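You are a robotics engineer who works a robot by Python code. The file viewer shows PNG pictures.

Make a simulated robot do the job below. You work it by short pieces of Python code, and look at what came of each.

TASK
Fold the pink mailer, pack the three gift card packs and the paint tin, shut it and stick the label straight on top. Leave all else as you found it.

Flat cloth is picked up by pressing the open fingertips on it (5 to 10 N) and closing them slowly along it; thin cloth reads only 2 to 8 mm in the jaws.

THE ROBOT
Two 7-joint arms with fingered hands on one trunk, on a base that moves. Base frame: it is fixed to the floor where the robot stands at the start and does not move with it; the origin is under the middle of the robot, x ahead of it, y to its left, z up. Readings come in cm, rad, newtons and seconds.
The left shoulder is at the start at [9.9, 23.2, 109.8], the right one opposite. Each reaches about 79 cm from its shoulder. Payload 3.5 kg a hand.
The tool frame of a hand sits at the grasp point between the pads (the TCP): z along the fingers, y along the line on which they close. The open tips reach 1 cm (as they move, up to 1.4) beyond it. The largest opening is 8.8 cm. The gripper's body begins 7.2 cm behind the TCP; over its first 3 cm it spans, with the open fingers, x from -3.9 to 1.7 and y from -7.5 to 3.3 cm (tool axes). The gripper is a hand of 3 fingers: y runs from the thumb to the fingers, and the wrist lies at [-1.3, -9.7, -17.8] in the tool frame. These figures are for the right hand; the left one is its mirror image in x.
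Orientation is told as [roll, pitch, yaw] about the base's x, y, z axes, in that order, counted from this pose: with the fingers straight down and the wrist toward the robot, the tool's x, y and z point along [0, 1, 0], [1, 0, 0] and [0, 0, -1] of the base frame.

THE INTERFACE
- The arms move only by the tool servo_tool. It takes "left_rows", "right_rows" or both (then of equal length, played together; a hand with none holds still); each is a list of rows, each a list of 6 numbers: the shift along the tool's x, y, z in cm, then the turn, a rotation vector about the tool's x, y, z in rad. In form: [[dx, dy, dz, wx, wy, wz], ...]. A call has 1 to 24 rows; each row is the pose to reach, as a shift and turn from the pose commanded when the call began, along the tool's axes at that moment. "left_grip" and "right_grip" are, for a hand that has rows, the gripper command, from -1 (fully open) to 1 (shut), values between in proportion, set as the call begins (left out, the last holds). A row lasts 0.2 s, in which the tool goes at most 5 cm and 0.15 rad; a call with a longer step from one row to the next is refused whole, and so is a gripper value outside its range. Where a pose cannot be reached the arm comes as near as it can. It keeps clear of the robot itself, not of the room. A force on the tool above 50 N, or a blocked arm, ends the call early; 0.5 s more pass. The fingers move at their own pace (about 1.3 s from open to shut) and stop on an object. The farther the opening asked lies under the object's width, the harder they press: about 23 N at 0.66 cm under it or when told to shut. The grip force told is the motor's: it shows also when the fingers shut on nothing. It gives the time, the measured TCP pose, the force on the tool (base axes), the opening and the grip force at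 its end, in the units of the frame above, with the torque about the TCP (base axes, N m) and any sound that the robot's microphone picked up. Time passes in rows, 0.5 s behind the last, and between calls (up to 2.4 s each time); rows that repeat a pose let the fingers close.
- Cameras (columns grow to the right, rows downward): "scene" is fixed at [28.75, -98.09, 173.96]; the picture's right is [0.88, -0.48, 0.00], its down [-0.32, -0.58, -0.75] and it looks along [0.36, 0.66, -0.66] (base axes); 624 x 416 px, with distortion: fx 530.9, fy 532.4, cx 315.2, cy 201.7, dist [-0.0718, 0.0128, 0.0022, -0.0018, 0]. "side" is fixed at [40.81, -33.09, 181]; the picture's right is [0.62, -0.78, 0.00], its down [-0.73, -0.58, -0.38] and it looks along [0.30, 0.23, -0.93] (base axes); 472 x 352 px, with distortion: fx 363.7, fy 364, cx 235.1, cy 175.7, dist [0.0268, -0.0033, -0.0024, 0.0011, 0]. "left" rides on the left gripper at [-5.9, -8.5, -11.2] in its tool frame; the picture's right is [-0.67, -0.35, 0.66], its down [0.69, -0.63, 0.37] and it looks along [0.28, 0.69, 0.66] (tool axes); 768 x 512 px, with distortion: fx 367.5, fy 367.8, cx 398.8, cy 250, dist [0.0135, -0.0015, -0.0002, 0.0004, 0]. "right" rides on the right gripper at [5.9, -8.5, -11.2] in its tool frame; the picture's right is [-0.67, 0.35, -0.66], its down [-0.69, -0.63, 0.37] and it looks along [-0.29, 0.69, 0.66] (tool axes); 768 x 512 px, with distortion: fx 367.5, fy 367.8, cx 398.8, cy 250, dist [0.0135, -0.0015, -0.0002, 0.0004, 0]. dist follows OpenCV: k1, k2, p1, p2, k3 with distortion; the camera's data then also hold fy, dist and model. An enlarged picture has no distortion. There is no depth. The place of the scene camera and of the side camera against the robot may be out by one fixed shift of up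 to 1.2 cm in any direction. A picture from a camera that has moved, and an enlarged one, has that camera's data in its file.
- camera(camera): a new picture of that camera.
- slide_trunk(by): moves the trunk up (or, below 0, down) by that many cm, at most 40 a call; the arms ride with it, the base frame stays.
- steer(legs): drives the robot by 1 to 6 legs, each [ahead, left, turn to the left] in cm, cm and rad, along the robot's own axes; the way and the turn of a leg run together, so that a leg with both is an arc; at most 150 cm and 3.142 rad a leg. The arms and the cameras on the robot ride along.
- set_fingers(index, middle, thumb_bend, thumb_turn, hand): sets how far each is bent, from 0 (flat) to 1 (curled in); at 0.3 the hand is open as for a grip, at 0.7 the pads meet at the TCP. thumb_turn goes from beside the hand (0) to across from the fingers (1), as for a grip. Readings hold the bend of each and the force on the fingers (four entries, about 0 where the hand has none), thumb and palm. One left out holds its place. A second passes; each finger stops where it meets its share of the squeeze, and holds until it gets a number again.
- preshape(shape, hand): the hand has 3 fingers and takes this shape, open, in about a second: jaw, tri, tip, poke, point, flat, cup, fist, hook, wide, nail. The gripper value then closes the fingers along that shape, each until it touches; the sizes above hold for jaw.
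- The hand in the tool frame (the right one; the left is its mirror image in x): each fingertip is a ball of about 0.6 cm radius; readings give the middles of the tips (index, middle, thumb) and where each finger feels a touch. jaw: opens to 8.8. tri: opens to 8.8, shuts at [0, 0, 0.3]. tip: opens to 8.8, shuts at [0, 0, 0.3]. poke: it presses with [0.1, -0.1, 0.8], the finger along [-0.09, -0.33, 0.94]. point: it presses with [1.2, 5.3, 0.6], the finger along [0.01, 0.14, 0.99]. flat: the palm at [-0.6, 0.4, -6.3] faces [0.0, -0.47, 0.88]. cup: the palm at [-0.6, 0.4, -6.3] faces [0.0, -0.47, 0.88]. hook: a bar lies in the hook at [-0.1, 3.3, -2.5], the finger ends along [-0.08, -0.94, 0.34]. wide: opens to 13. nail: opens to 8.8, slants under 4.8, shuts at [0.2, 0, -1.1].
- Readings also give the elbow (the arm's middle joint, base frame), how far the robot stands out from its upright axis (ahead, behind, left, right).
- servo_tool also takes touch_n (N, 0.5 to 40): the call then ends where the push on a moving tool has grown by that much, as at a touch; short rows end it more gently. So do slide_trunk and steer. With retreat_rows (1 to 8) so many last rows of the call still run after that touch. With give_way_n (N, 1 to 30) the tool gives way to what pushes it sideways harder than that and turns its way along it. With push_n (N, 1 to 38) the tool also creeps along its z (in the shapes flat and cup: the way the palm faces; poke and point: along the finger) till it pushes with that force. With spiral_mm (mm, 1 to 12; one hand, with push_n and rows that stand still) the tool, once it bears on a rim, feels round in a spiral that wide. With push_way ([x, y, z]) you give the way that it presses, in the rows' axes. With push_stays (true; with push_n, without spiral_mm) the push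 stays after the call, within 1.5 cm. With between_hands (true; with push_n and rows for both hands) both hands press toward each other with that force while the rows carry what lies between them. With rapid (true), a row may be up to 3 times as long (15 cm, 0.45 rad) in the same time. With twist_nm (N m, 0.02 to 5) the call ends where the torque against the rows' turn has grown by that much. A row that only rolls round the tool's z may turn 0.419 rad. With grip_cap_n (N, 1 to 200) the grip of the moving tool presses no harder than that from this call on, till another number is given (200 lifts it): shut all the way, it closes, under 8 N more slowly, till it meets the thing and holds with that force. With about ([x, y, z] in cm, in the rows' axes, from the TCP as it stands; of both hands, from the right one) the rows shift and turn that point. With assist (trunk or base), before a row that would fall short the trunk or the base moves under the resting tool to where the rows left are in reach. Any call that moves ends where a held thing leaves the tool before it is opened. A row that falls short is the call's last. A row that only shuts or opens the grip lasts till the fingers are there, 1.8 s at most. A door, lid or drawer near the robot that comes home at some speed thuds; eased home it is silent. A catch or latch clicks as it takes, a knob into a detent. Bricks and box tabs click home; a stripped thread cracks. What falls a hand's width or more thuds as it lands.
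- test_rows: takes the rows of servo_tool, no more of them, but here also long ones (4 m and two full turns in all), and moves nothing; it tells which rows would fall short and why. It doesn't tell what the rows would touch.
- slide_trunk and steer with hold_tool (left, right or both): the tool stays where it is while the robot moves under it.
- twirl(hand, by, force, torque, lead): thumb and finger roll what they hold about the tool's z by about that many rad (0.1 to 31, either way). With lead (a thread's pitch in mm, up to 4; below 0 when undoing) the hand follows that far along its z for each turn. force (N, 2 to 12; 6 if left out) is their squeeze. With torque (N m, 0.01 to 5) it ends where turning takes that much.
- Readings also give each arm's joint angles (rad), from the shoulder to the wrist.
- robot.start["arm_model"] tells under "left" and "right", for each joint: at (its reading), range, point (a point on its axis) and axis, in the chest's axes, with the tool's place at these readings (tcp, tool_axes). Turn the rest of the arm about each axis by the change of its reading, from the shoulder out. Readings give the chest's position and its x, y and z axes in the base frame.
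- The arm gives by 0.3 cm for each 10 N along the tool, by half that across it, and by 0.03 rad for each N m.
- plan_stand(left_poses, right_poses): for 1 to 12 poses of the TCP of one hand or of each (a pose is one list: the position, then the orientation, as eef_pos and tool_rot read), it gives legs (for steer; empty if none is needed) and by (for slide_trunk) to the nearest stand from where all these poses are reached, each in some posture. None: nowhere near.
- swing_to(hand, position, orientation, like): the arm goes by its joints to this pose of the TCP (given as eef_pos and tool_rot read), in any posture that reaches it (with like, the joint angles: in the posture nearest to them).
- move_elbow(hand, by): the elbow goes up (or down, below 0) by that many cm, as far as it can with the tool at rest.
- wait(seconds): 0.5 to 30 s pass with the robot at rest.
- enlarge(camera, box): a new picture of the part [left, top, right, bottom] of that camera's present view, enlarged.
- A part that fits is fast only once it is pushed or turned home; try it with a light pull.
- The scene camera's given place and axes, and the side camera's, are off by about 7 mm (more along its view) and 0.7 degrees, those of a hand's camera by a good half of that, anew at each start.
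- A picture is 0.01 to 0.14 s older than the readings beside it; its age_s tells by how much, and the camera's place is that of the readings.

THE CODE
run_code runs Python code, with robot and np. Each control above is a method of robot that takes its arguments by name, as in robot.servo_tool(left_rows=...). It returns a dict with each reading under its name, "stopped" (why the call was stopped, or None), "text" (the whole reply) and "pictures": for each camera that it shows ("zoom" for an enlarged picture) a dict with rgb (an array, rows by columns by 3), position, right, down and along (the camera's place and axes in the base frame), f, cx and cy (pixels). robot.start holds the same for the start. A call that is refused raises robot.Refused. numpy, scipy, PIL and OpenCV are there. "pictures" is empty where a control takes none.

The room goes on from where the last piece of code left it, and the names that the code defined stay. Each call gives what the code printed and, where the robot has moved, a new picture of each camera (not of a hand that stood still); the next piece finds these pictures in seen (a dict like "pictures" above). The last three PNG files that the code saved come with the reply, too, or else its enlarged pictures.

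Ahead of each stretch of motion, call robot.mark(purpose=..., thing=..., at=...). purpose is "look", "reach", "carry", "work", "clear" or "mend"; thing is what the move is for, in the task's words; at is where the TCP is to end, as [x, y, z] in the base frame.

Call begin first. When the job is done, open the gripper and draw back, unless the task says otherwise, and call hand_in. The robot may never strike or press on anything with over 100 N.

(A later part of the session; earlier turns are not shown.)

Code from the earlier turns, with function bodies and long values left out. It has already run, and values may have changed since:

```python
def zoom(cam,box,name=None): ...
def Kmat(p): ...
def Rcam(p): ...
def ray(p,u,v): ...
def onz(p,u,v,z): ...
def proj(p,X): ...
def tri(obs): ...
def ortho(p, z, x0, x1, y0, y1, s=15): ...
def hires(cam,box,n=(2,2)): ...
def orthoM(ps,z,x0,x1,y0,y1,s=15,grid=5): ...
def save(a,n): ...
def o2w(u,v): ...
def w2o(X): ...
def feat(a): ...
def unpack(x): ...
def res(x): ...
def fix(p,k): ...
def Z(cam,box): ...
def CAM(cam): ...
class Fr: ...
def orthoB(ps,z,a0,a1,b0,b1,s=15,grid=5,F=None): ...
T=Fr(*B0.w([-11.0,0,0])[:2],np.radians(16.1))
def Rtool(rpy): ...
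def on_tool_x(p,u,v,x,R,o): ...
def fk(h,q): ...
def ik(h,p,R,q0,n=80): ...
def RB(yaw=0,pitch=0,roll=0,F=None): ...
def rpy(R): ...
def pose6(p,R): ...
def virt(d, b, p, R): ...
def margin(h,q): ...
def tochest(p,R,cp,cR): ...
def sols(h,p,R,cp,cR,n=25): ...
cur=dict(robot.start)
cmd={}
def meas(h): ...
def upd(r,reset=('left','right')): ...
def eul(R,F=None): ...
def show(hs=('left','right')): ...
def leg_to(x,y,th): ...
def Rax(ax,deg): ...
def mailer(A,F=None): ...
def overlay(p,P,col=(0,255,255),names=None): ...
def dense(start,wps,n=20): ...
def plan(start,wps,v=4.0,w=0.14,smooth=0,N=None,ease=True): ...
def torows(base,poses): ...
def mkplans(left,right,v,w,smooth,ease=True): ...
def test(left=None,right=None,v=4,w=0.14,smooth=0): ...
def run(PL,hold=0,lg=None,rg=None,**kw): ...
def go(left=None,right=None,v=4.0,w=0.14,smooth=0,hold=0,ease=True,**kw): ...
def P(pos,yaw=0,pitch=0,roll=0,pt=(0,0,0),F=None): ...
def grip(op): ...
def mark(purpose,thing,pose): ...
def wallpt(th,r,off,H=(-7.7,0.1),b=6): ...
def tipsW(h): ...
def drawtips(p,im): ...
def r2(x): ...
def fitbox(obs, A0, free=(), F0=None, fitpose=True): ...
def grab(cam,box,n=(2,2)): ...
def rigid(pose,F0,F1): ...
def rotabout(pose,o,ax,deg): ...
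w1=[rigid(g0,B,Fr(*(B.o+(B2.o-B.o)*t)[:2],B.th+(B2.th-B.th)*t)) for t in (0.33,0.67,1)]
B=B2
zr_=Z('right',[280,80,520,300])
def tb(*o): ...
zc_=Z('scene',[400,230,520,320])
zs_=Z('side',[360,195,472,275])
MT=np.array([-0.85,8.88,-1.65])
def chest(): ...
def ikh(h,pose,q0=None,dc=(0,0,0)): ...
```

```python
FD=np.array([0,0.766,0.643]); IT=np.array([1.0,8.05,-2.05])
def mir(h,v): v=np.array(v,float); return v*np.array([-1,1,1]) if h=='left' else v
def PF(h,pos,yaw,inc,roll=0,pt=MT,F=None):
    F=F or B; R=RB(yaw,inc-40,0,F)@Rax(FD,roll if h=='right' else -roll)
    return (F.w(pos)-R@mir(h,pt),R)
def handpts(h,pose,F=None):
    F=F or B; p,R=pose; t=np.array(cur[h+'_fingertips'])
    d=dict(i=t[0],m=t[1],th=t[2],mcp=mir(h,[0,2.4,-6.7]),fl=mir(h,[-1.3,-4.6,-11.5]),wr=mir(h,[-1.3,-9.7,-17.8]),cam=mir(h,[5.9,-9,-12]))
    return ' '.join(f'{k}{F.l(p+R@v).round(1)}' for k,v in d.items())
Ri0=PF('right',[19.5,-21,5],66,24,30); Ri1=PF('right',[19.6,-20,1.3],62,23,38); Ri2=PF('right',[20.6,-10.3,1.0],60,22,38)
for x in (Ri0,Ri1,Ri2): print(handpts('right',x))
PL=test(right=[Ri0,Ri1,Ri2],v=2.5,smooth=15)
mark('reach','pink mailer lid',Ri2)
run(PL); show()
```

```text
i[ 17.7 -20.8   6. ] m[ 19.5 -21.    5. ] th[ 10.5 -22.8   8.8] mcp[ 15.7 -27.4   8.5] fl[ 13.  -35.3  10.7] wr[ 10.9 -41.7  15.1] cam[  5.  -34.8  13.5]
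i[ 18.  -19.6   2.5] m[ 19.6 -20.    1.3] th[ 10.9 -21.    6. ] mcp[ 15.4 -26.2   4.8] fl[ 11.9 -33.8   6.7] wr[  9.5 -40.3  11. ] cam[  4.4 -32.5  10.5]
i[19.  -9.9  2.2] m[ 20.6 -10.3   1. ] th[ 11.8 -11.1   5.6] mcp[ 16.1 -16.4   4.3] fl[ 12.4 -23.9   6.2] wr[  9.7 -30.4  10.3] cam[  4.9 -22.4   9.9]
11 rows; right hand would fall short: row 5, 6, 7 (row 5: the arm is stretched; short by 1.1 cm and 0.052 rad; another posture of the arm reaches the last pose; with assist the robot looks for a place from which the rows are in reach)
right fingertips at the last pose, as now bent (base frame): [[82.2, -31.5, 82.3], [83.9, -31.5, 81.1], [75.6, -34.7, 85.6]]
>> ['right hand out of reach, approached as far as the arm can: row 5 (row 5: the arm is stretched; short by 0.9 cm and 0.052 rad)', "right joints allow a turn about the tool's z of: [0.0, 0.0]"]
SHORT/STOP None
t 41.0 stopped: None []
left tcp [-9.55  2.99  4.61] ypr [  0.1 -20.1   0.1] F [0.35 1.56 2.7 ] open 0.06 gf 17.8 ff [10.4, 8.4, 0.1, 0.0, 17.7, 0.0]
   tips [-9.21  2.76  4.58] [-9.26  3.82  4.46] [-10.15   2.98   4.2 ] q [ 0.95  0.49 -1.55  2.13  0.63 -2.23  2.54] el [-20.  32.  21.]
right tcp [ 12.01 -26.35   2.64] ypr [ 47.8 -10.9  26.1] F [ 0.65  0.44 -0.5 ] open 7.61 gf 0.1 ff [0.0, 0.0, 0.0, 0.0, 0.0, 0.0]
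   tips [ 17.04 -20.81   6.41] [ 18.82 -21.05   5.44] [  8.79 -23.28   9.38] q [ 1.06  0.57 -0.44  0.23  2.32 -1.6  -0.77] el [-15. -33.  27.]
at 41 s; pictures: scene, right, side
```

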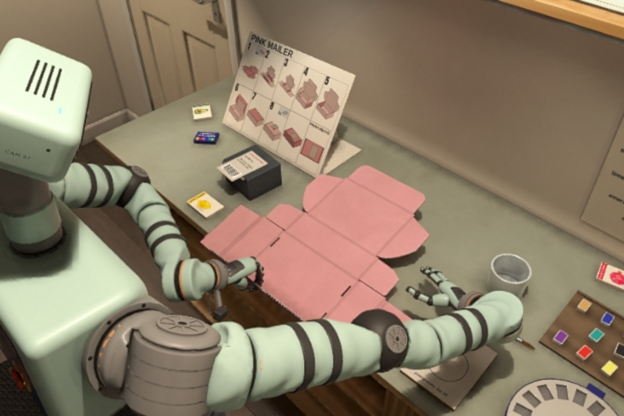

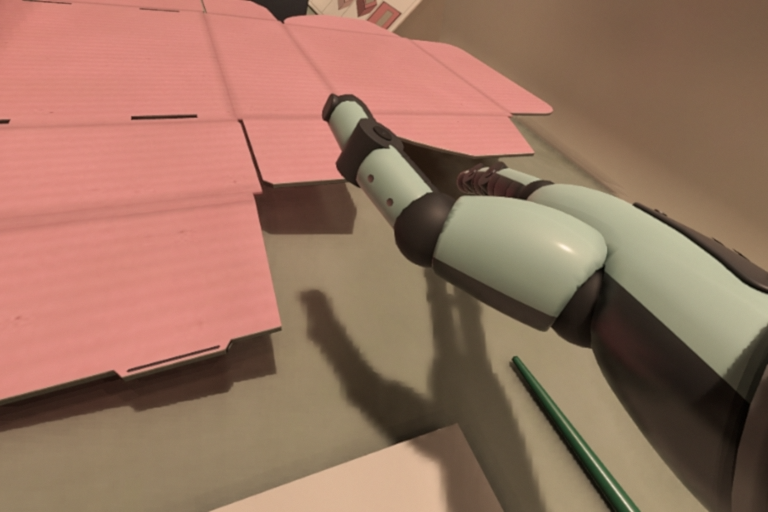

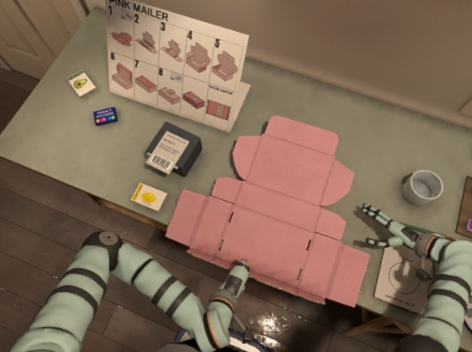

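```python
def tgo(left=None,right=None,v=4.0,w=0.14,smooth=0,hold=0,ease=True,dry=False,**kw):
    PL,n=mkplans(left,right,v,w,smooth,ease); idx=np.unique(np.round(np.linspace(0,n-1,min(n,24))).astype(int))
    r=robot.test_rows(**{h+'_rows':torows(cmd[h],[pl[i] for i in idx]) for h,pl in PL.items()})
    ok='every row is in reach' in r['text']
    if not ok or dry: print(n,'rows;',r['text'].split('\n')[0]); return False if not ok else True
    r=run(PL,hold=hold,**kw); return not r['stopped']
Ri1=PF('right',[19.0,-19.5,1.4],55,22,38); Ri2=PF('right',[20.6,-10.3,1.0],58,22,38)
for x in (Ri1,Ri2): print(handpts('right',x))
print(tgo(right=[Ri1,Ri2],v=2.2,smooth=10)); show()
```

```text
i[ 17.4 -19.    2.6] m[ 19.  -19.5   1.4] th[  9.1 -19.7   6.3] mcp[ 14.  -25.2   4.7] fl[  9.6 -32.3   6.6] wr[  6.4 -38.5  10.7] cam[  2.3 -30.2  10.3]
i[19.  -9.9  2.2] m[ 20.6 -10.3   1. ] th[ 10.8 -11.    5.9] mcp[ 15.9 -16.2   4.3] fl[ 11.9 -23.6   6.2] wr[  9.  -30.   10.3] cam[  4.5 -21.9   9.9]
>> ["right joints allow a turn about the tool's z of: [1.92, 0.0]"]
True
t 43.1 stopped: None []
left tcp [-9.55  2.99  4.6 ] ypr [  0.1 -20.1   0.1] F [-1.5   0.22  4.1 ] open 0.06 gf 18.1 ff [10.4, 8.3, 0.0, 0.0, 17.9, 0.0]
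   tips [-9.2   2.76  4.57] [-9.25  3.82  4.45] [-10.14   2.98   4.19] q [ 0.95  0.49 -1.55  2.13  0.63 -2.23  2.54] el [-20.  32.  21.]
right tcp [ 12.71 -13.69  -1.31] ypr [ 33.9 -10.8  35.4] F [ 0.27 -0.5  -0.4 ] open 7.55 gf 0.4 ff [0.2, 0.1, 0.0, 0.0, 0.3, 0.0]
   tips [19.14 -9.82  2.42] [ 20.73 -10.28   1.22] [ 10.84 -10.89   5.64] q [ 0.89  0.45 -0.53  0.6   2.2  -1.13 -0.53] el [-18. -31.  21.]
at 43 s; pictures: scene, right, side
```

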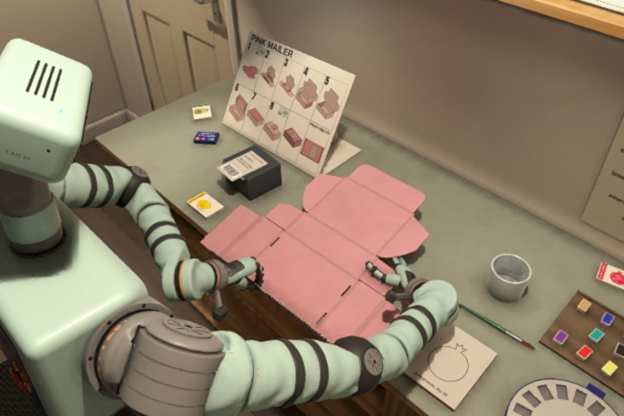

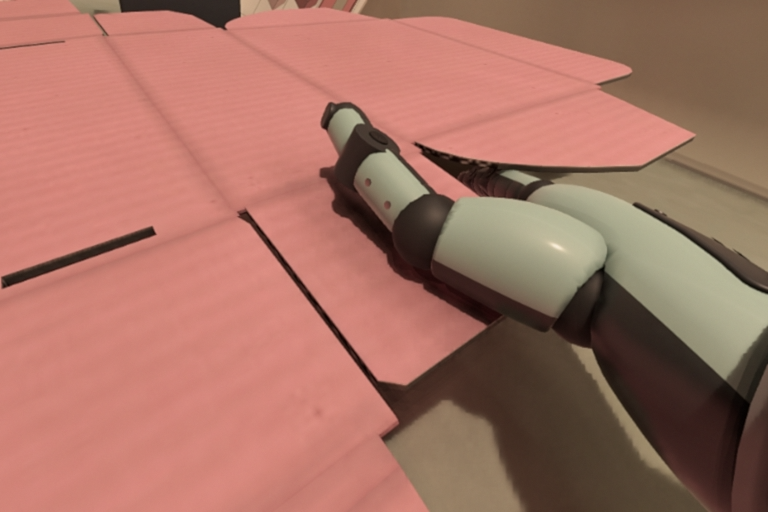

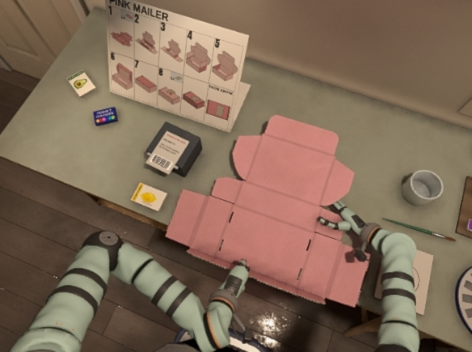

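```python
wl=[rotabout(w1[-1],T.o,T.R[:,1],-d) for d in (12,5)]
Ri3=PF('right',[20.6,-10.3,0.75],58,22,22); print(handpts('right',Ri3))
mark('carry','pink mailer (set it down flat)',wl[-1])
ok=tgo(left=wl,right=[Ri3],v=0.6,w=0.1); show()
Lh0=PF('left',[-1,7,10.5],-90,24,0)
if ok:
    mark('reach','pink mailer (hold the base down)',PF('left',[-1,7,0.5],-90,24,0))
    run({'left':[cmd['left']]},lg=grip(3.0))
    ok=tgo(left=[P([-8.9,3.2,10],0,-5),P([-5,10,12],-45,-10),Lh0],smooth=30)
    if ok: upd(robot.preshape(shape='flat',hand='left'),reset=()); show(); print(cur['left_fingertips'])
    pl_=CAM('left'); save(drawtips(pl_,overlay(pl_,mailer({'f':88}))),'l.png')
```

```text
i[18.7 -9.9  1.5] m[ 20.6 -10.3   0.8] th[ 10.1 -11.6   3.1] mcp[ 15.8 -16.3   3.9] fl[ 12.2 -23.8   5.9] wr[  9.  -29.9  10.2] cam[  4.  -22.5   7.7]
>> ["left joints allow a turn about the tool's z of: [3.316, -0.524]", "right joints allow a turn about the tool's z of: [0.349, 0.0]"]
t 45.2 stopped: None []
left tcp [-8.35  3.11  5.26] ypr [ 0.  -4.9 -0. ] F [-0.76 -0.09  0.2 ] open 0.04 gf 17.6 ff [10.1, 6.1, 0.0, 0.1, 16.2, 0.0]
   tips [-8.03  2.88  5.14] [-7.98  3.98  5.04] [-8.89  3.14  5.04] q [ 1.03  0.54 -1.4   2.11  0.95 -2.07  2.39] el [-18.  33.  24.]
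right tcp [ 13.78 -14.94  -2.67] ypr [ 43.6 -15.6  21. ] F [ 0.03  0.1  -0.2 ] open 8.83 gf 0.5 ff [0.9, 0.1, 0.0, 0.0, 0.3, 0.0]
   tips [18.75 -9.94  1.7 ] [ 20.67 -10.28   0.94] [  8.89 -11.92   3.61] q [ 0.89  0.44 -0.51  0.57  2.13 -1.09 -0.81] el [-18. -31.  21.]
>> ["left joints allow a turn about the tool's z of: [3.316, -0.524]", 'stopped in row 1 (right hand): the held thing left the tool; the commanded pose is now the measured one']
SHORT/STOP stopped in row 1 (right hand): the held thing left the tool; the commanded pose is now the measured one
>> ["left joints allow a turn about the tool's z of: [4.189, -0.698]"]
t 51.1 stopped: None []
left tcp [-1.84 15.17  6.45] ypr [-90.1 -16.2  -0.1] F [ 0.22  0.77 -0.3 ] open 8.08 gf 0.0 ff [0.1, 0.1, 0.0, 0.1, 0.0, 0.0]
   tips [-2.77  8.16 10.22] [-0.94  7.18 10.24] [-5.73 11.96 11.4 ] q [ 1.77  0.86 -2.44  1.57  0.43  0.81  0.46] el [-15.  37.  45.]
right tcp [ 13.9  -14.82  -2.77] ypr [ 43.6 -15.6  21.1] F [-1.   0.5 -0.4] open 9.08 gf 0.1 ff [0.5, 0.0, 0.1, 0.0, 0.0, 0.0]
   tips [18.87 -9.82  1.6 ] [ 20.79 -10.16   0.84] [  9.1  -11.8    5.05] q [ 0.89  0.44 -0.5   0.58  2.13 -1.09 -0.81] el [-18. -31.  21.]
[[-0.92, 7.78, -1.67], [0.91, 8.73, -1.42], [-3.89, 4.46, -3.85]]
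at 51 s; pictures: scene, right, left, side, l.png
```

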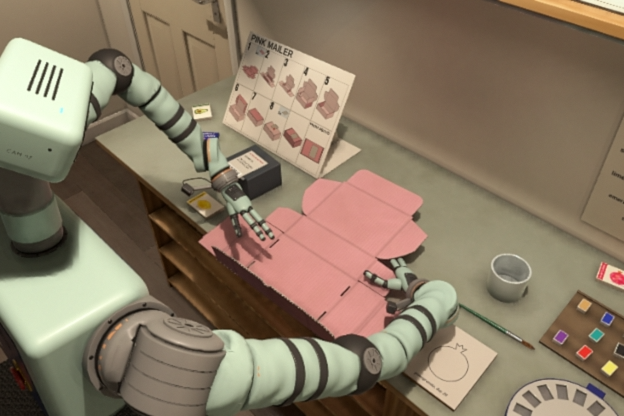

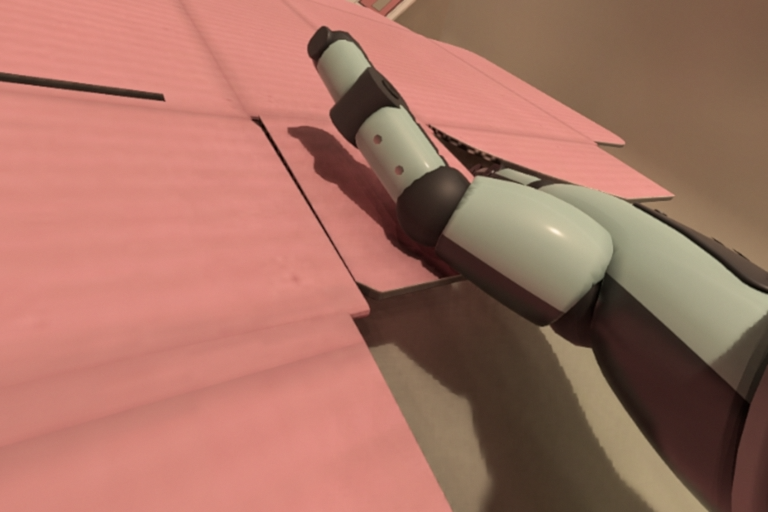

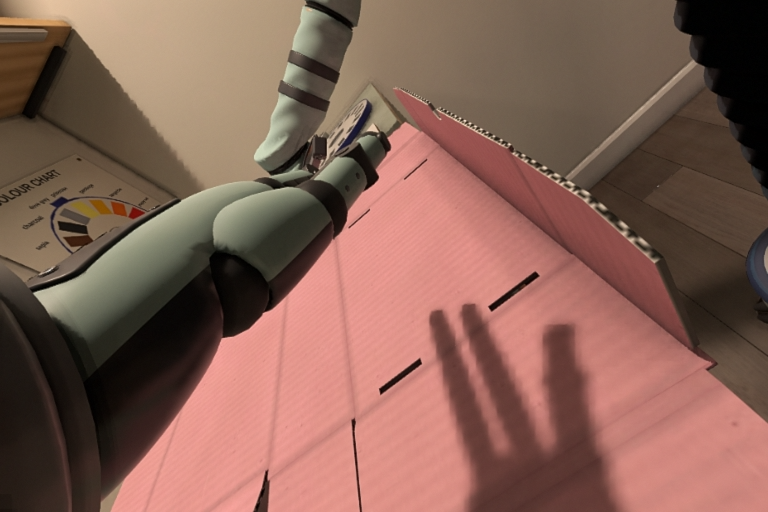

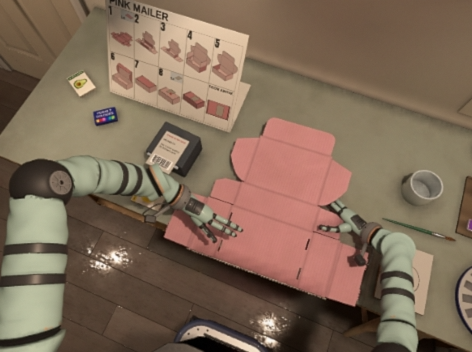

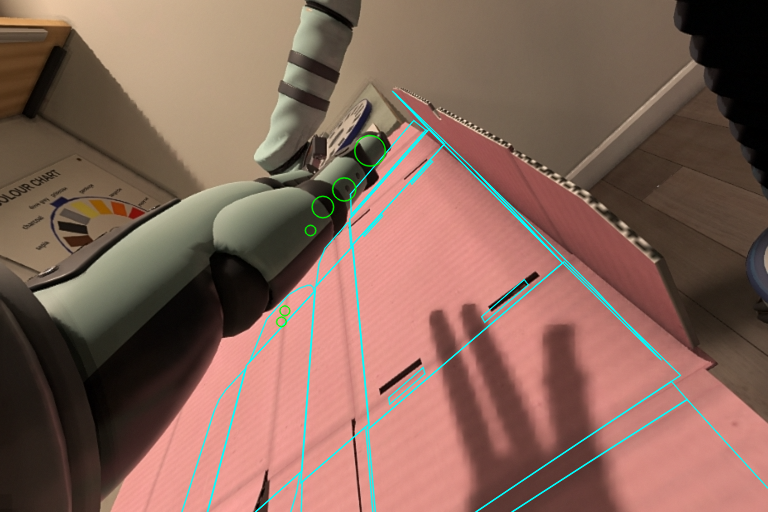

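```python
MTL=np.array([-0.88,8.8,-1.55])
Lh1=PF('left',[-1.2,7,1.2],-90,24,0,pt=MTL); print(handpts('left',Lh1))
def press(h,n,rows=6,way=(0,0,-1),stays=True,**kw):
    R=cmd[h][1]; d=R.T@np.array(way,float)
    r=robot.servo_tool(**{h+'_rows':[[0,0,0,0,0,0]]*rows},push_n=n,push_way=[float(x) for x in d],push_stays=stays,**kw)
    upd(r,reset=(h,)); print([l for l in r['text'].split('\n') if not l.startswith(('left_','right_','t:','trunk travel','robot x','stands out','chest '))])
mark('work','pink mailer (hold the base down)',Lh1)
if tgo(left=[Lh1],v=3):
    press('left',14,rows=6)
show(); print(cur.get('left_touch'),cur['left_fingertips'],cur.get('right_touch'),cur['right_fingertips'])
pl_=CAM('left'); save(drawtips(pl_,overlay(pl_,mailer({'f':88}))),'l.png')
```

```text
i[-3.  8.  1.] m[-1.2  7.   1.1] th[-6.  11.8  2.2] mcp[-2.1 14.6  4.4] fl[-0.8 22.6  7.1] wr[-0.8 29.3 11.7] cam[-8.  27.   6.3]
>> ["left joints allow a turn about the tool's z of: [4.014, -3.316]"]
["left joints allow a turn about the tool's z of: [4.014, -3.316]"]
t 54.7 stopped: None []
left tcp [-1.93 15.13 -3.78] ypr [-90.2 -17.4   0.1] F [-0.9   1.93  8.8 ] open 0.01 gf 0.0 ff [2.2, 6.2, 0.0, 0.0, 0.0, 0.0]
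   tips [-3.    7.87  0.81] [-1.07  6.87  1.07] [-5.38 11.77  1.35] q [ 1.4   0.78 -2.19  1.29  0.22  0.81  0.5 ] el [-15.  37.  35.]
right tcp [ 13.82 -14.96  -2.71] ypr [ 43.6 -15.6  21.1] F [ 0.95  0.04 -1.3 ] open 9.14 gf 1.3 ff [2.0, 0.0, 0.1, 0.0, 0.1, 0.0]
   tips [18.79 -9.95  1.66] [ 20.71 -10.29   0.9 ] [  9.02 -11.94   5.11] q [ 0.89  0.45 -0.51  0.59  2.13 -1.09 -0.8 ] el [-18. -31.  21.]
[[-0.83, 8.08, -1.79], [0.92, 9.25, -1.73], None] [[-1.04, 8.31, -2.21], [0.9, 9.33, -2.15], [-3.43, 4.76, -3.89]] [[1.33, 5.65, -5.02], None, None] [[1.01, 7.97, -2.09], [-0.83, 8.88, -1.68], [7.97, 0.76, -5.4]]
at 55 s; pictures: scene, left, side, l.png
```

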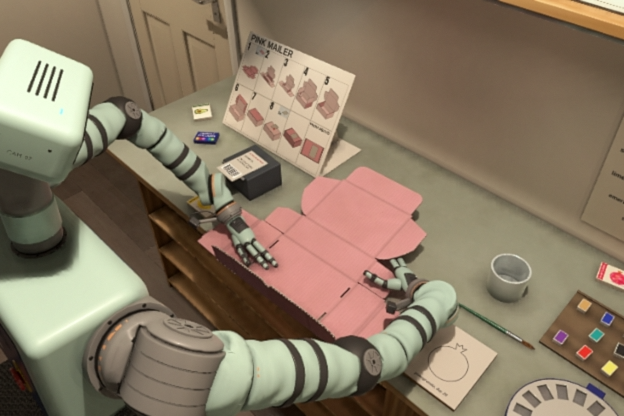

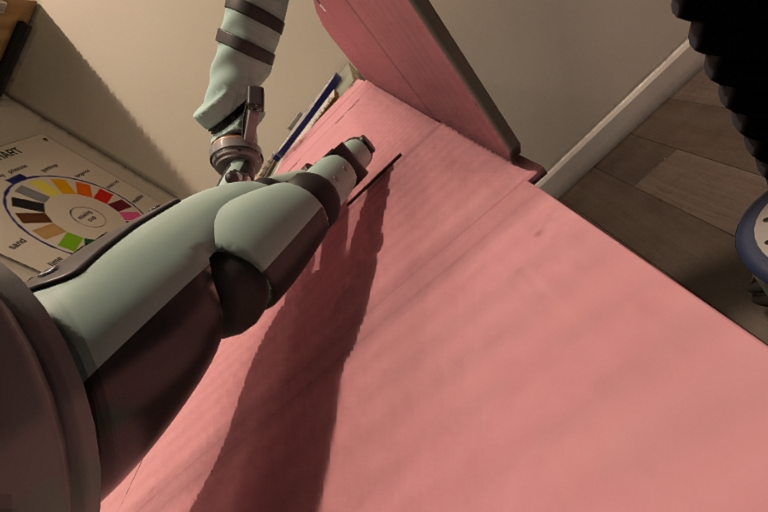

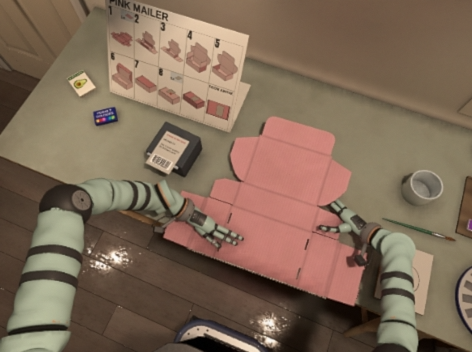

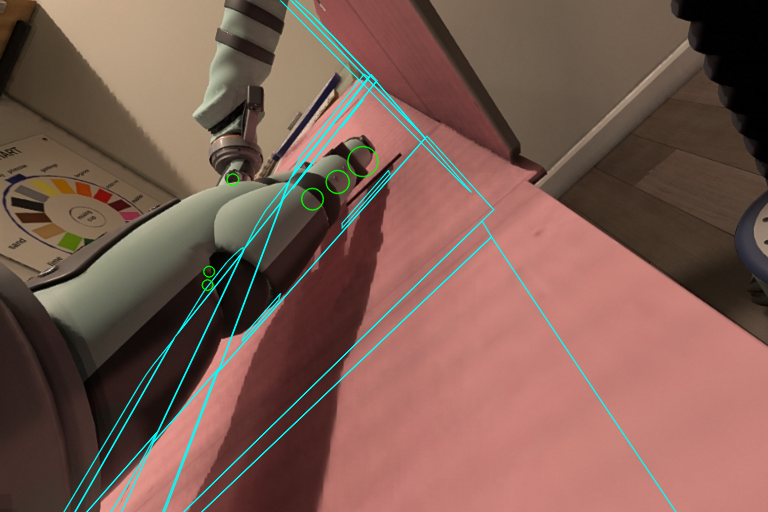

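```python
Hs=grab('side',[155,105,385,305],(2,2))
save(orthoB(Hs,0.5,-12,42,-30,30,14),'b_side.png')
def lidpt(psi,r,b=-10.2,a0=7.2):
    t=np.radians(psi); return [a0+r*np.cos(t),b,0.1+r*np.sin(t)]
sw=[PF('right',lidpt(ps,r),yaw,inc,ro,pt=IT) for ps,r,yaw,inc,ro in ((15,12.3,59,18,24),(30,13,63,13,24),(45,13.3,69,10,22),(60,13.3,77,10,20),(75,13.3,85,10,20),(90,13.3,90,12,20),(105,13.3,92,15,20),(120,13.3,92,18,20),(135,13.3,92,20,20))]
for x in sw: print(handpts('right',x))
tgo(right=sw,v=2,dry=True)
```

```text
i[ 19.  -10.3   3.3] m[ 20.9 -10.5   2.5] th[  9.2 -12.5   6.5] mcp[ 16.2 -16.7   5.1] fl[ 12.6 -24.4   6.5] wr[  9.4 -30.8  10.3] cam[  4.4 -23.3   8.3]
i[ 18.4 -10.3   6.6] m[ 20.4 -10.4   5.9] th[  8.7 -13.5   9.2] mcp[ 16.  -17.    7.8] fl[ 12.9 -25.    8.4] wr[ 10.  -31.9  11.6] cam[  4.5 -24.7   9.9]
i[ 16.6 -10.3   9.5] m[ 18.6 -10.1   8.9] th[  7.1 -14.6  11.5] mcp[ 14.8 -17.3  10.3] fl[ 12.6 -25.6  10.6] wr[ 10.4 -32.9  13.4] cam[  4.2 -26.2  11.6]
i[ 13.8 -10.3  11.6] m[15.8 -9.8 11.1] th[  5.1 -15.9  13.3] mcp[ 13.1 -17.5  12.5] fl[ 12.1 -26.   12.8] wr[ 10.9 -33.5  15.6] cam[  3.9 -27.8  13.6]
i[ 10.6 -10.3  12.9] m[12.5 -9.6 12.4] th[  2.7 -17.1  14.7] mcp[ 10.9 -17.5  13.8] fl[ 11.1 -26.1  14.1] wr[ 11.  -33.7  16.9] cam[  3.2 -29.   14.9]
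i[  7.2 -10.3  13.4] m[ 9.  -9.4 12.8] th[ -0.1 -17.7  15.4] mcp[  8.1 -17.4  14.5] fl[  9.1 -26.   15.1] wr[  9.6 -33.4  18.2] cam[  1.5 -29.5  16. ]
i[  3.7 -10.3  13. ] m[ 5.5 -9.4 12.3] th[ -3.3 -17.8  15.3] mcp[  4.9 -17.3  14.4] fl[  6.2 -25.8  15.5] wr[  6.9 -33.1  18.9] cam[ -1.3 -29.6  16.6]
i[  0.5 -10.3  11.6] m[ 2.3 -9.4 11. ] th[ -6.5 -17.7  14.4] mcp[  1.7 -17.2  13.5] fl[  2.9 -25.6  14.9] wr[  3.7 -32.7  18.8] cam[ -4.5 -29.3  16.2]
i[ -2.2 -10.3   9.5] m[-0.4 -9.5  8.8] th[ -9.2 -17.6  12.5] mcp[ -1.  -17.2  11.6] fl[  0.2 -25.5  13.4] wr[  1.  -32.5  17.5] cam[ -7.3 -29.2  14.8]
14 rows; every row is in reach
at 55 s; pictures: scene, side, b_side.png
```

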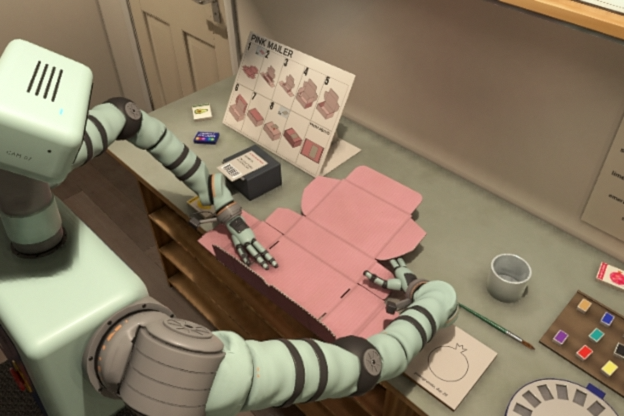

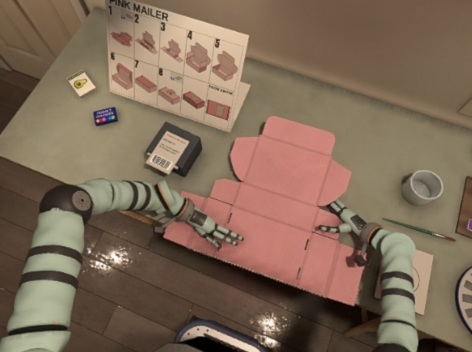

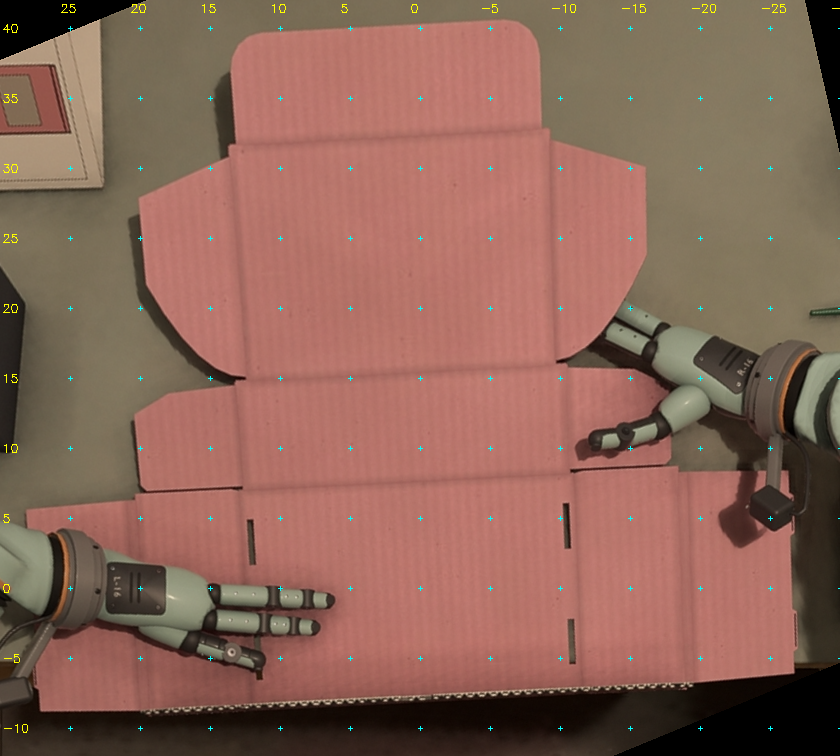

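```python
B=Fr(*B.w([-0.25,0.55,0])[:2],B.th+np.radians(3.0))
def sweep(l): return [PF('right',lidpt(ps,r,b=-10.4,a0=7.7),yaw,inc,ro,pt=IT) for ps,r,yaw,inc,ro in l]
sw=sweep(((15,11.8,56,18,24),(30,12.8,60,13,24),(45,13.3,67,10,22),(60,13.3,76,10,20),(72,13.3,84,10,20)))
mark('work','pink mailer back wall',sw[-1])
tgo(right=sw,v=1.6,w=0.1); show()
pl_=CAM('left'); save(drawtips(pl_,overlay(pl_,mailer({'f':88,'b':70,'lid':10}))),'l.png')
```

```text
>> ["right joints allow a turn about the tool's z of: [0.0, 0.0]"]
t 57.4 stopped: None []
left tcp [-1.13 14.3  -3.07] ypr [-93.7 -18.9   0.5] F [-2.81 -2.31 17.6 ] open 8.06 gf 0.2 ff [3.1, 14.6, 0.1, 0.0, 0.0, 0.0]
   tips [-2.63  7.5   1.1 ] [-0.83  6.29  1.57] [-4.8  11.27  2.12] q [ 1.39  0.78 -2.18  1.29  0.21  0.84  0.48] el [-13.  38.  34.]
right tcp [  9.65 -16.25   7.23] ypr [ 69.6 -27.6  22.2] F [ 1.34 -1.31 -2.8 ] open 9.28 gf 1.7 ff [3.1, 0.0, 0.0, 0.0, 0.0, 0.1]
   tips [ 11.86 -10.62  12.71] [13.51 -9.9  12.45] [  3.59 -17.24  14.68] q [ 1.14  0.42 -0.36  0.21  2.49 -1.9  -0.93] el [-14. -28.  28.]
at 58 s; pictures: scene, right, left, side, l.png
```

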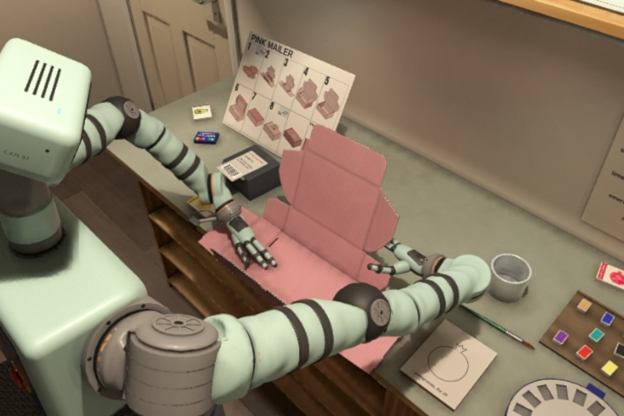

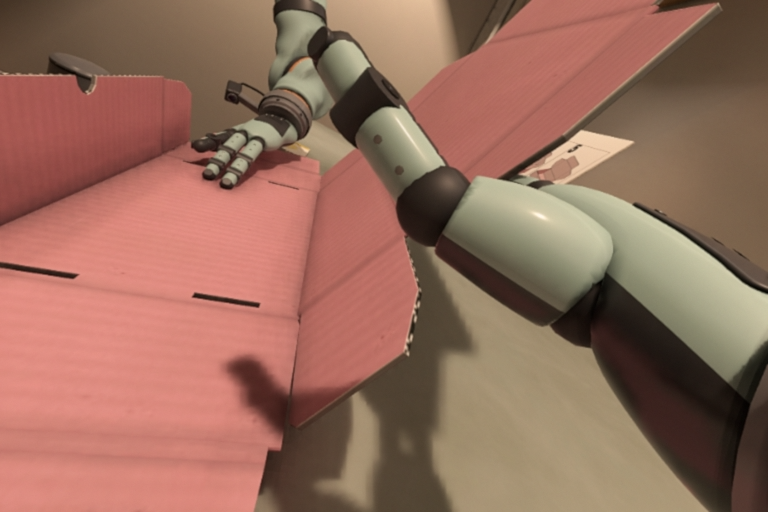

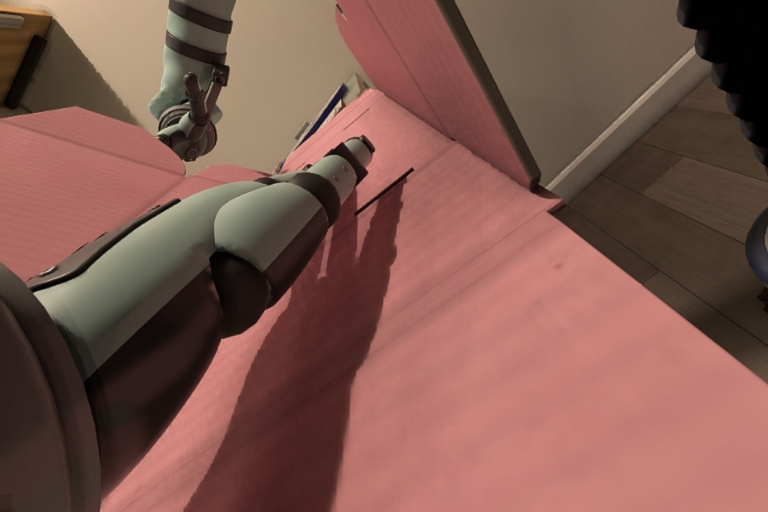

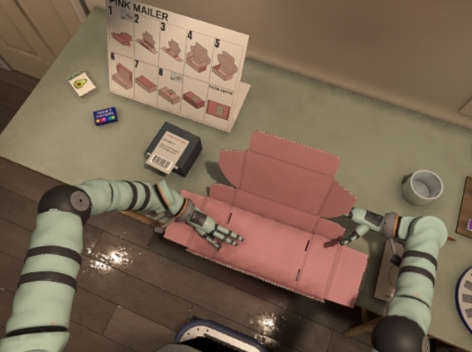

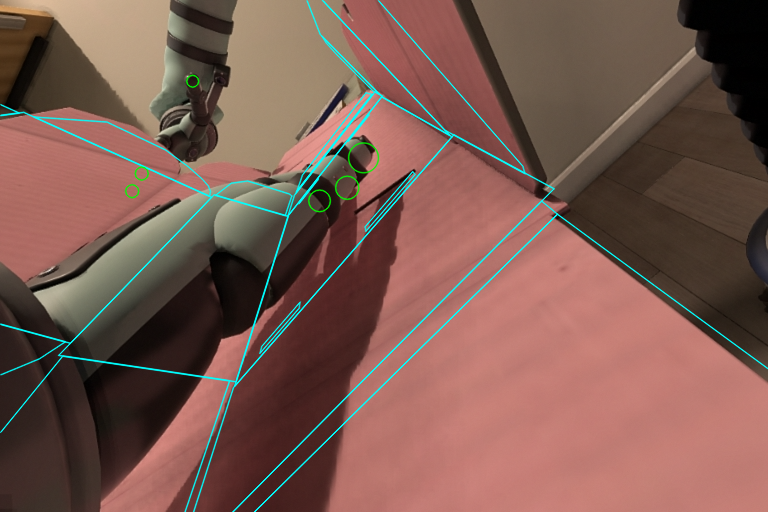

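```python
_mailer=mailer
def mailer(A,F=None):
    Pn=_mailer(A,F); t=A.get('tilt',0)
    if t:
        R=Rax(T.R[:,1],-t); o=T.w([0.0,0,0]); Pn={k:(v-o)@R.T+o for k,v in Pn.items()}
    return Pn
zs_=Z('side',[200,120,380,310]); zc_=Z('scene',[245,115,425,305]); pr_=CAM('right')
```

```text
at 58 s; pictures: 156_zoom.png, 157_zoom.png
```

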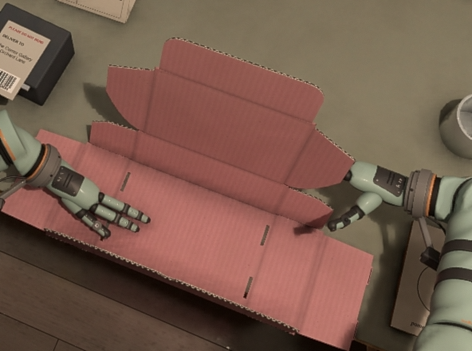

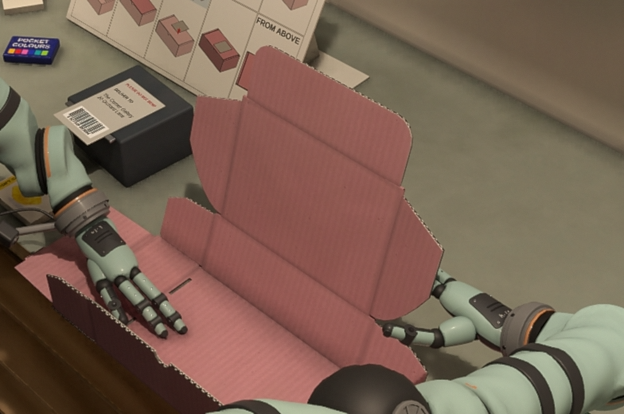

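```python
ob=[(zs_,(125,181),'slot1L','c'),(zs_,(265,235),'slot1R','c'),(zs_,(248,287),'slot0R','c'),(zc_,(180,285),'slot1L','c'),(pr_,(226,299),'slot1R','c'),(pr_,(287,184),'slot1L','c'),
(pr_,(408,352),'beR',3),(zc_,(168,198),'beL',3),(zs_,(92,122),'beL',3),(zc_,(404,188),'lid',3),(zc_,(243,96),'lid',2),(zc_,(443,248),'lfR',6),(pr_,(720,7),'lfR',6),(zc_,(197,97),'lfL',6),(zs_,(108,66),'lfL',6),(zs_,(250,149),'lid',(0,1))][:-1]+[(zs_,(170,281),'f',(2,3)),(zc_,(90,297),'f',(2,3)),(zc_,(340,77),'t',(4,5))]
F,A=fitbox(ob,{'f':88,'b':55,'lid':10,'tilt':12,'lfR':20,'t':0},['f','b','lid','tilt','lfR','t'],B)
save(drawtips(zc_,overlay(zc_,mailer(A,F))),'c.png'); save(drawtips(pr_,overlay(pr_,mailer(A,F))),'r.png'); print(cur.get('right_touch'))
```

```text
pose in T [4.6  0.39] 1.4 {'f': 93.5, 'b': 60.1, 'lid': 12.1, 'tilt': 5.3, 'lfR': 5.2, 't': -3.2} rms 0.407
[[1.38, 7.02, -2.99], None, None]
at 58 s; pictures: c.png, r.png
```

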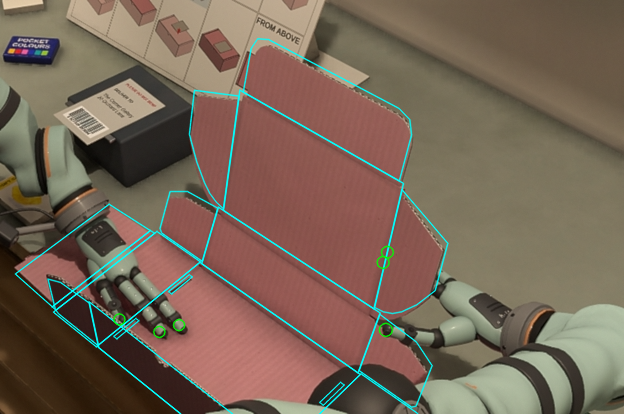

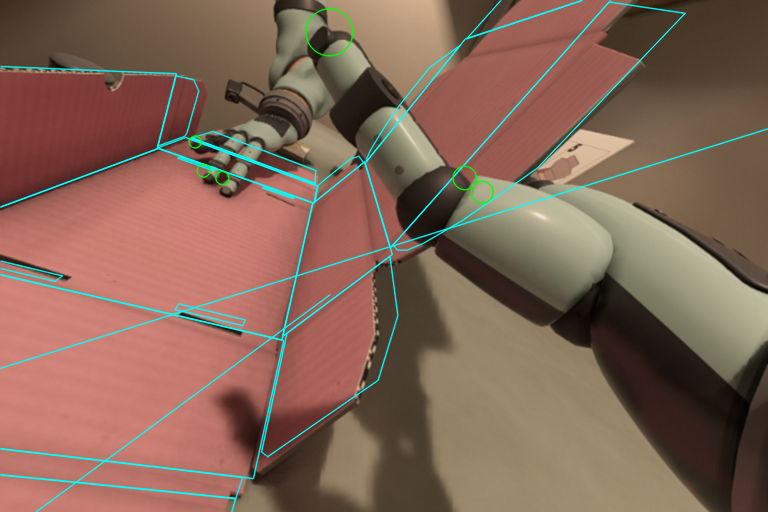

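```python
ob=[(zs_,(125,181),'slot1L','c'),(zs_,(265,235),'slot1R','c'),(zs_,(248,287),'slot0R','c'),(zc_,(180,285),'slot1L','c'),(pr_,(211,322),'slot1R','c'),(pr_,(280,195),'slot1L','c'),
(pr_,(357,402),'beR',3),(zc_,(168,198),'beL',3),(zs_,(92,122),'beL',3),(zc_,(404,188),'lid',3),(zc_,(243,96),'lid',2),(zc_,(443,248),'lfR',6),(pr_,(642,62),'lfR',6),(zc_,(197,97),'lfL',6),(zs_,(108,66),'lfL',6),(zs_,(170,281),'f',(2,3)),(zc_,(90,297),'f',(2,3)),(zc_,(340,77),'t',(4,5))]
F,A=fitbox(ob,{'f':88,'b':55,'lid':10,'tilt':12,'lfR':20,'t':0},['f','b','lid','tilt','lfR','t'],B)
save(drawtips(pr_,overlay(pr_,mailer(A,F))),'r.png')
r=robot.camera(camera='side'); upd(r,reset=()); show()
```

```text
pose in T [4.68 0.75] 1.1 {'f': 86.2, 'b': 68.7, 'lid': 6.1, 'tilt': -0.4, 'lfR': 8.5, 't': -11.0} rms 0.122
t 57.4 stopped: None []
left tcp [-1.13 14.3  -3.07] ypr [-93.7 -18.9   0.5] F [-2.81 -2.31 17.6 ] open 8.06 gf 0.2 ff [3.1, 14.6, 0.1, 0.0, 0.0, 0.0]
   tips [-2.63  7.5   1.1 ] [-0.83  6.29  1.57] [-4.8  11.27  2.12] q [ 1.39  0.78 -2.18  1.29  0.21  0.84  0.48] el [-13.  38.  34.]
right tcp [  9.65 -16.25   7.23] ypr [ 69.6 -27.6  22.2] F [ 1.34 -1.31 -2.8 ] open 9.28 gf 1.7 ff [3.1, 0.0, 0.0, 0.0, 0.0, 0.1]
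   tips [ 11.86 -10.62  12.71] [13.51 -9.9  12.45] [  3.59 -17.24  14.68] q [ 1.14  0.42 -0.36  0.21  2.49 -1.9  -0.93] el [-14. -28.  28.]
at 58 s; pictures: r.png
```

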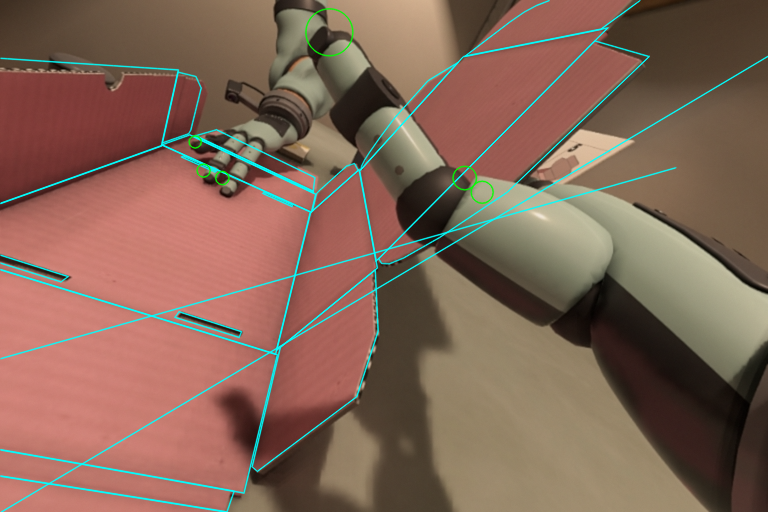

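```python
B=F
sw=sweep(((85,13.3,88,11,20),(100,13.3,91,14,20),(115,13.3,92,17,20),(128,13.3,92,19,20)))
mark('work','pink mailer back wall',sw[-1])
tgo(right=sw,v=1.1,w=0.1,hold=2); show()
zs_=Z('side',[160,130,380,320]); zc_=Z('scene',[200,150,400,320]); pr_=CAM('right'); save(pr_['rgb'],'r.png')
```

```text
>> ["right joints allow a turn about the tool's z of: [2.618, -0.873]"]
t 61.3 stopped: None []
left tcp [-1.21 14.1  -3.82] ypr [-91.3 -18.2   0.3] F [-1.36  1.36 14.4 ] open 8.06 gf 0.1 ff [1.8, 12.7, 0.0, 0.0, 0.0, 0.0]
   tips [-2.32  7.1   0.85] [-0.43  6.04  0.64] [-4.74 10.87  1.35] q [ 1.37  0.76 -2.18  1.26  0.21  0.84  0.48] el [-14.  37.  34.]
right tcp [ -1.73 -17.27   6.  ] ypr [ 78.3 -18.7  19.8] F [2.1  1.03 1.  ] open 9.2 gf 0.6 ff [1.6, 0.1, 0.1, 0.1, 0.0, 0.1]
   tips [ -0.41 -10.31  10.9 ] [ 1.21 -9.71 10.07] [ -7.64 -17.85  13.62] q [ 0.59  0.68 -0.37  1.35  2.32 -1.72 -0.51] el [-26. -40.  19.]
at 61 s; pictures: scene, right, left, side, r.png
```

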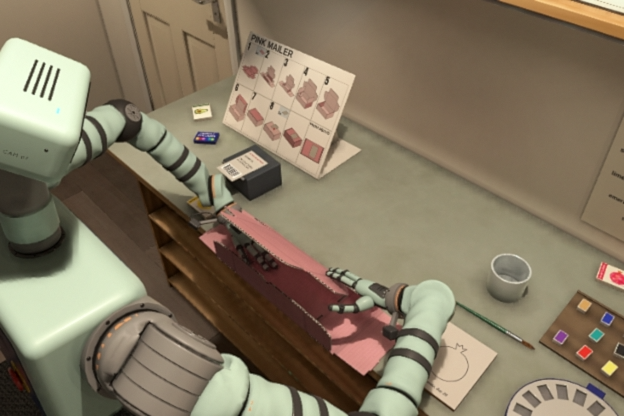

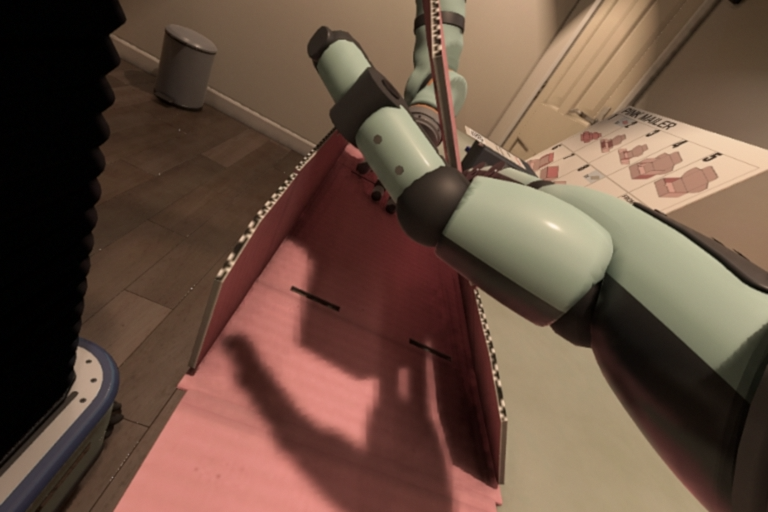

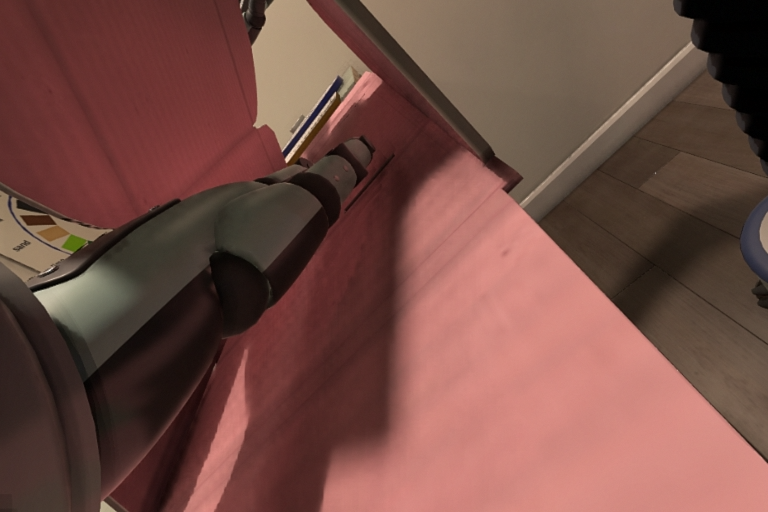

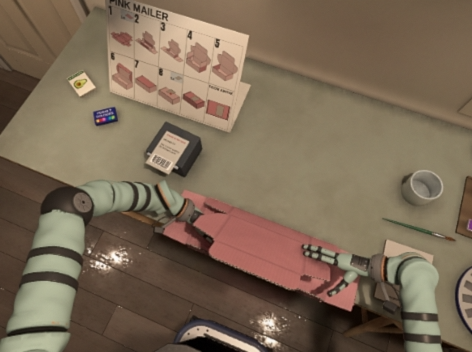

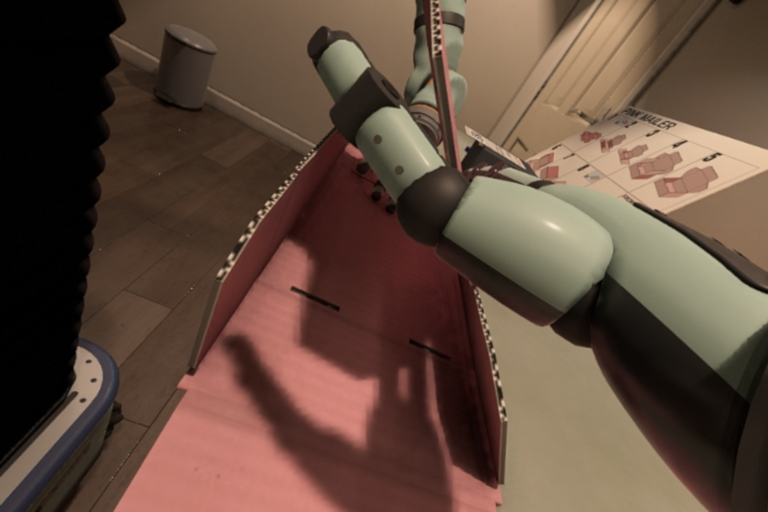

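```python
ob=[(pr_,(315,298),'slot0R','c'),(pr_,(429,349),'slot1R','c'),(pr_,(505,420),'beR',3),(pr_,(219,277),'feR',3),(pr_,(440,60),'lfR',(5,6))]
F,A=fitbox(ob,{'f':88,'b':122,'lid':10},['f','b','lid'],B)
save(drawtips(pr_,overlay(pr_,mailer(A,F))),'r.png'); save(drawtips(zs_,overlay(zs_,mailer(A,F))),'s.png'); save(drawtips(zc_,overlay(zc_,mailer(A,F))),'c.png')
```

```text
pose in T [4.62 0.69] 0.4 {'f': 90.0, 'b': 124.4, 'lid': 9.6} rms 0.027
at 61 s; pictures: r.png, s.png, c.png
```

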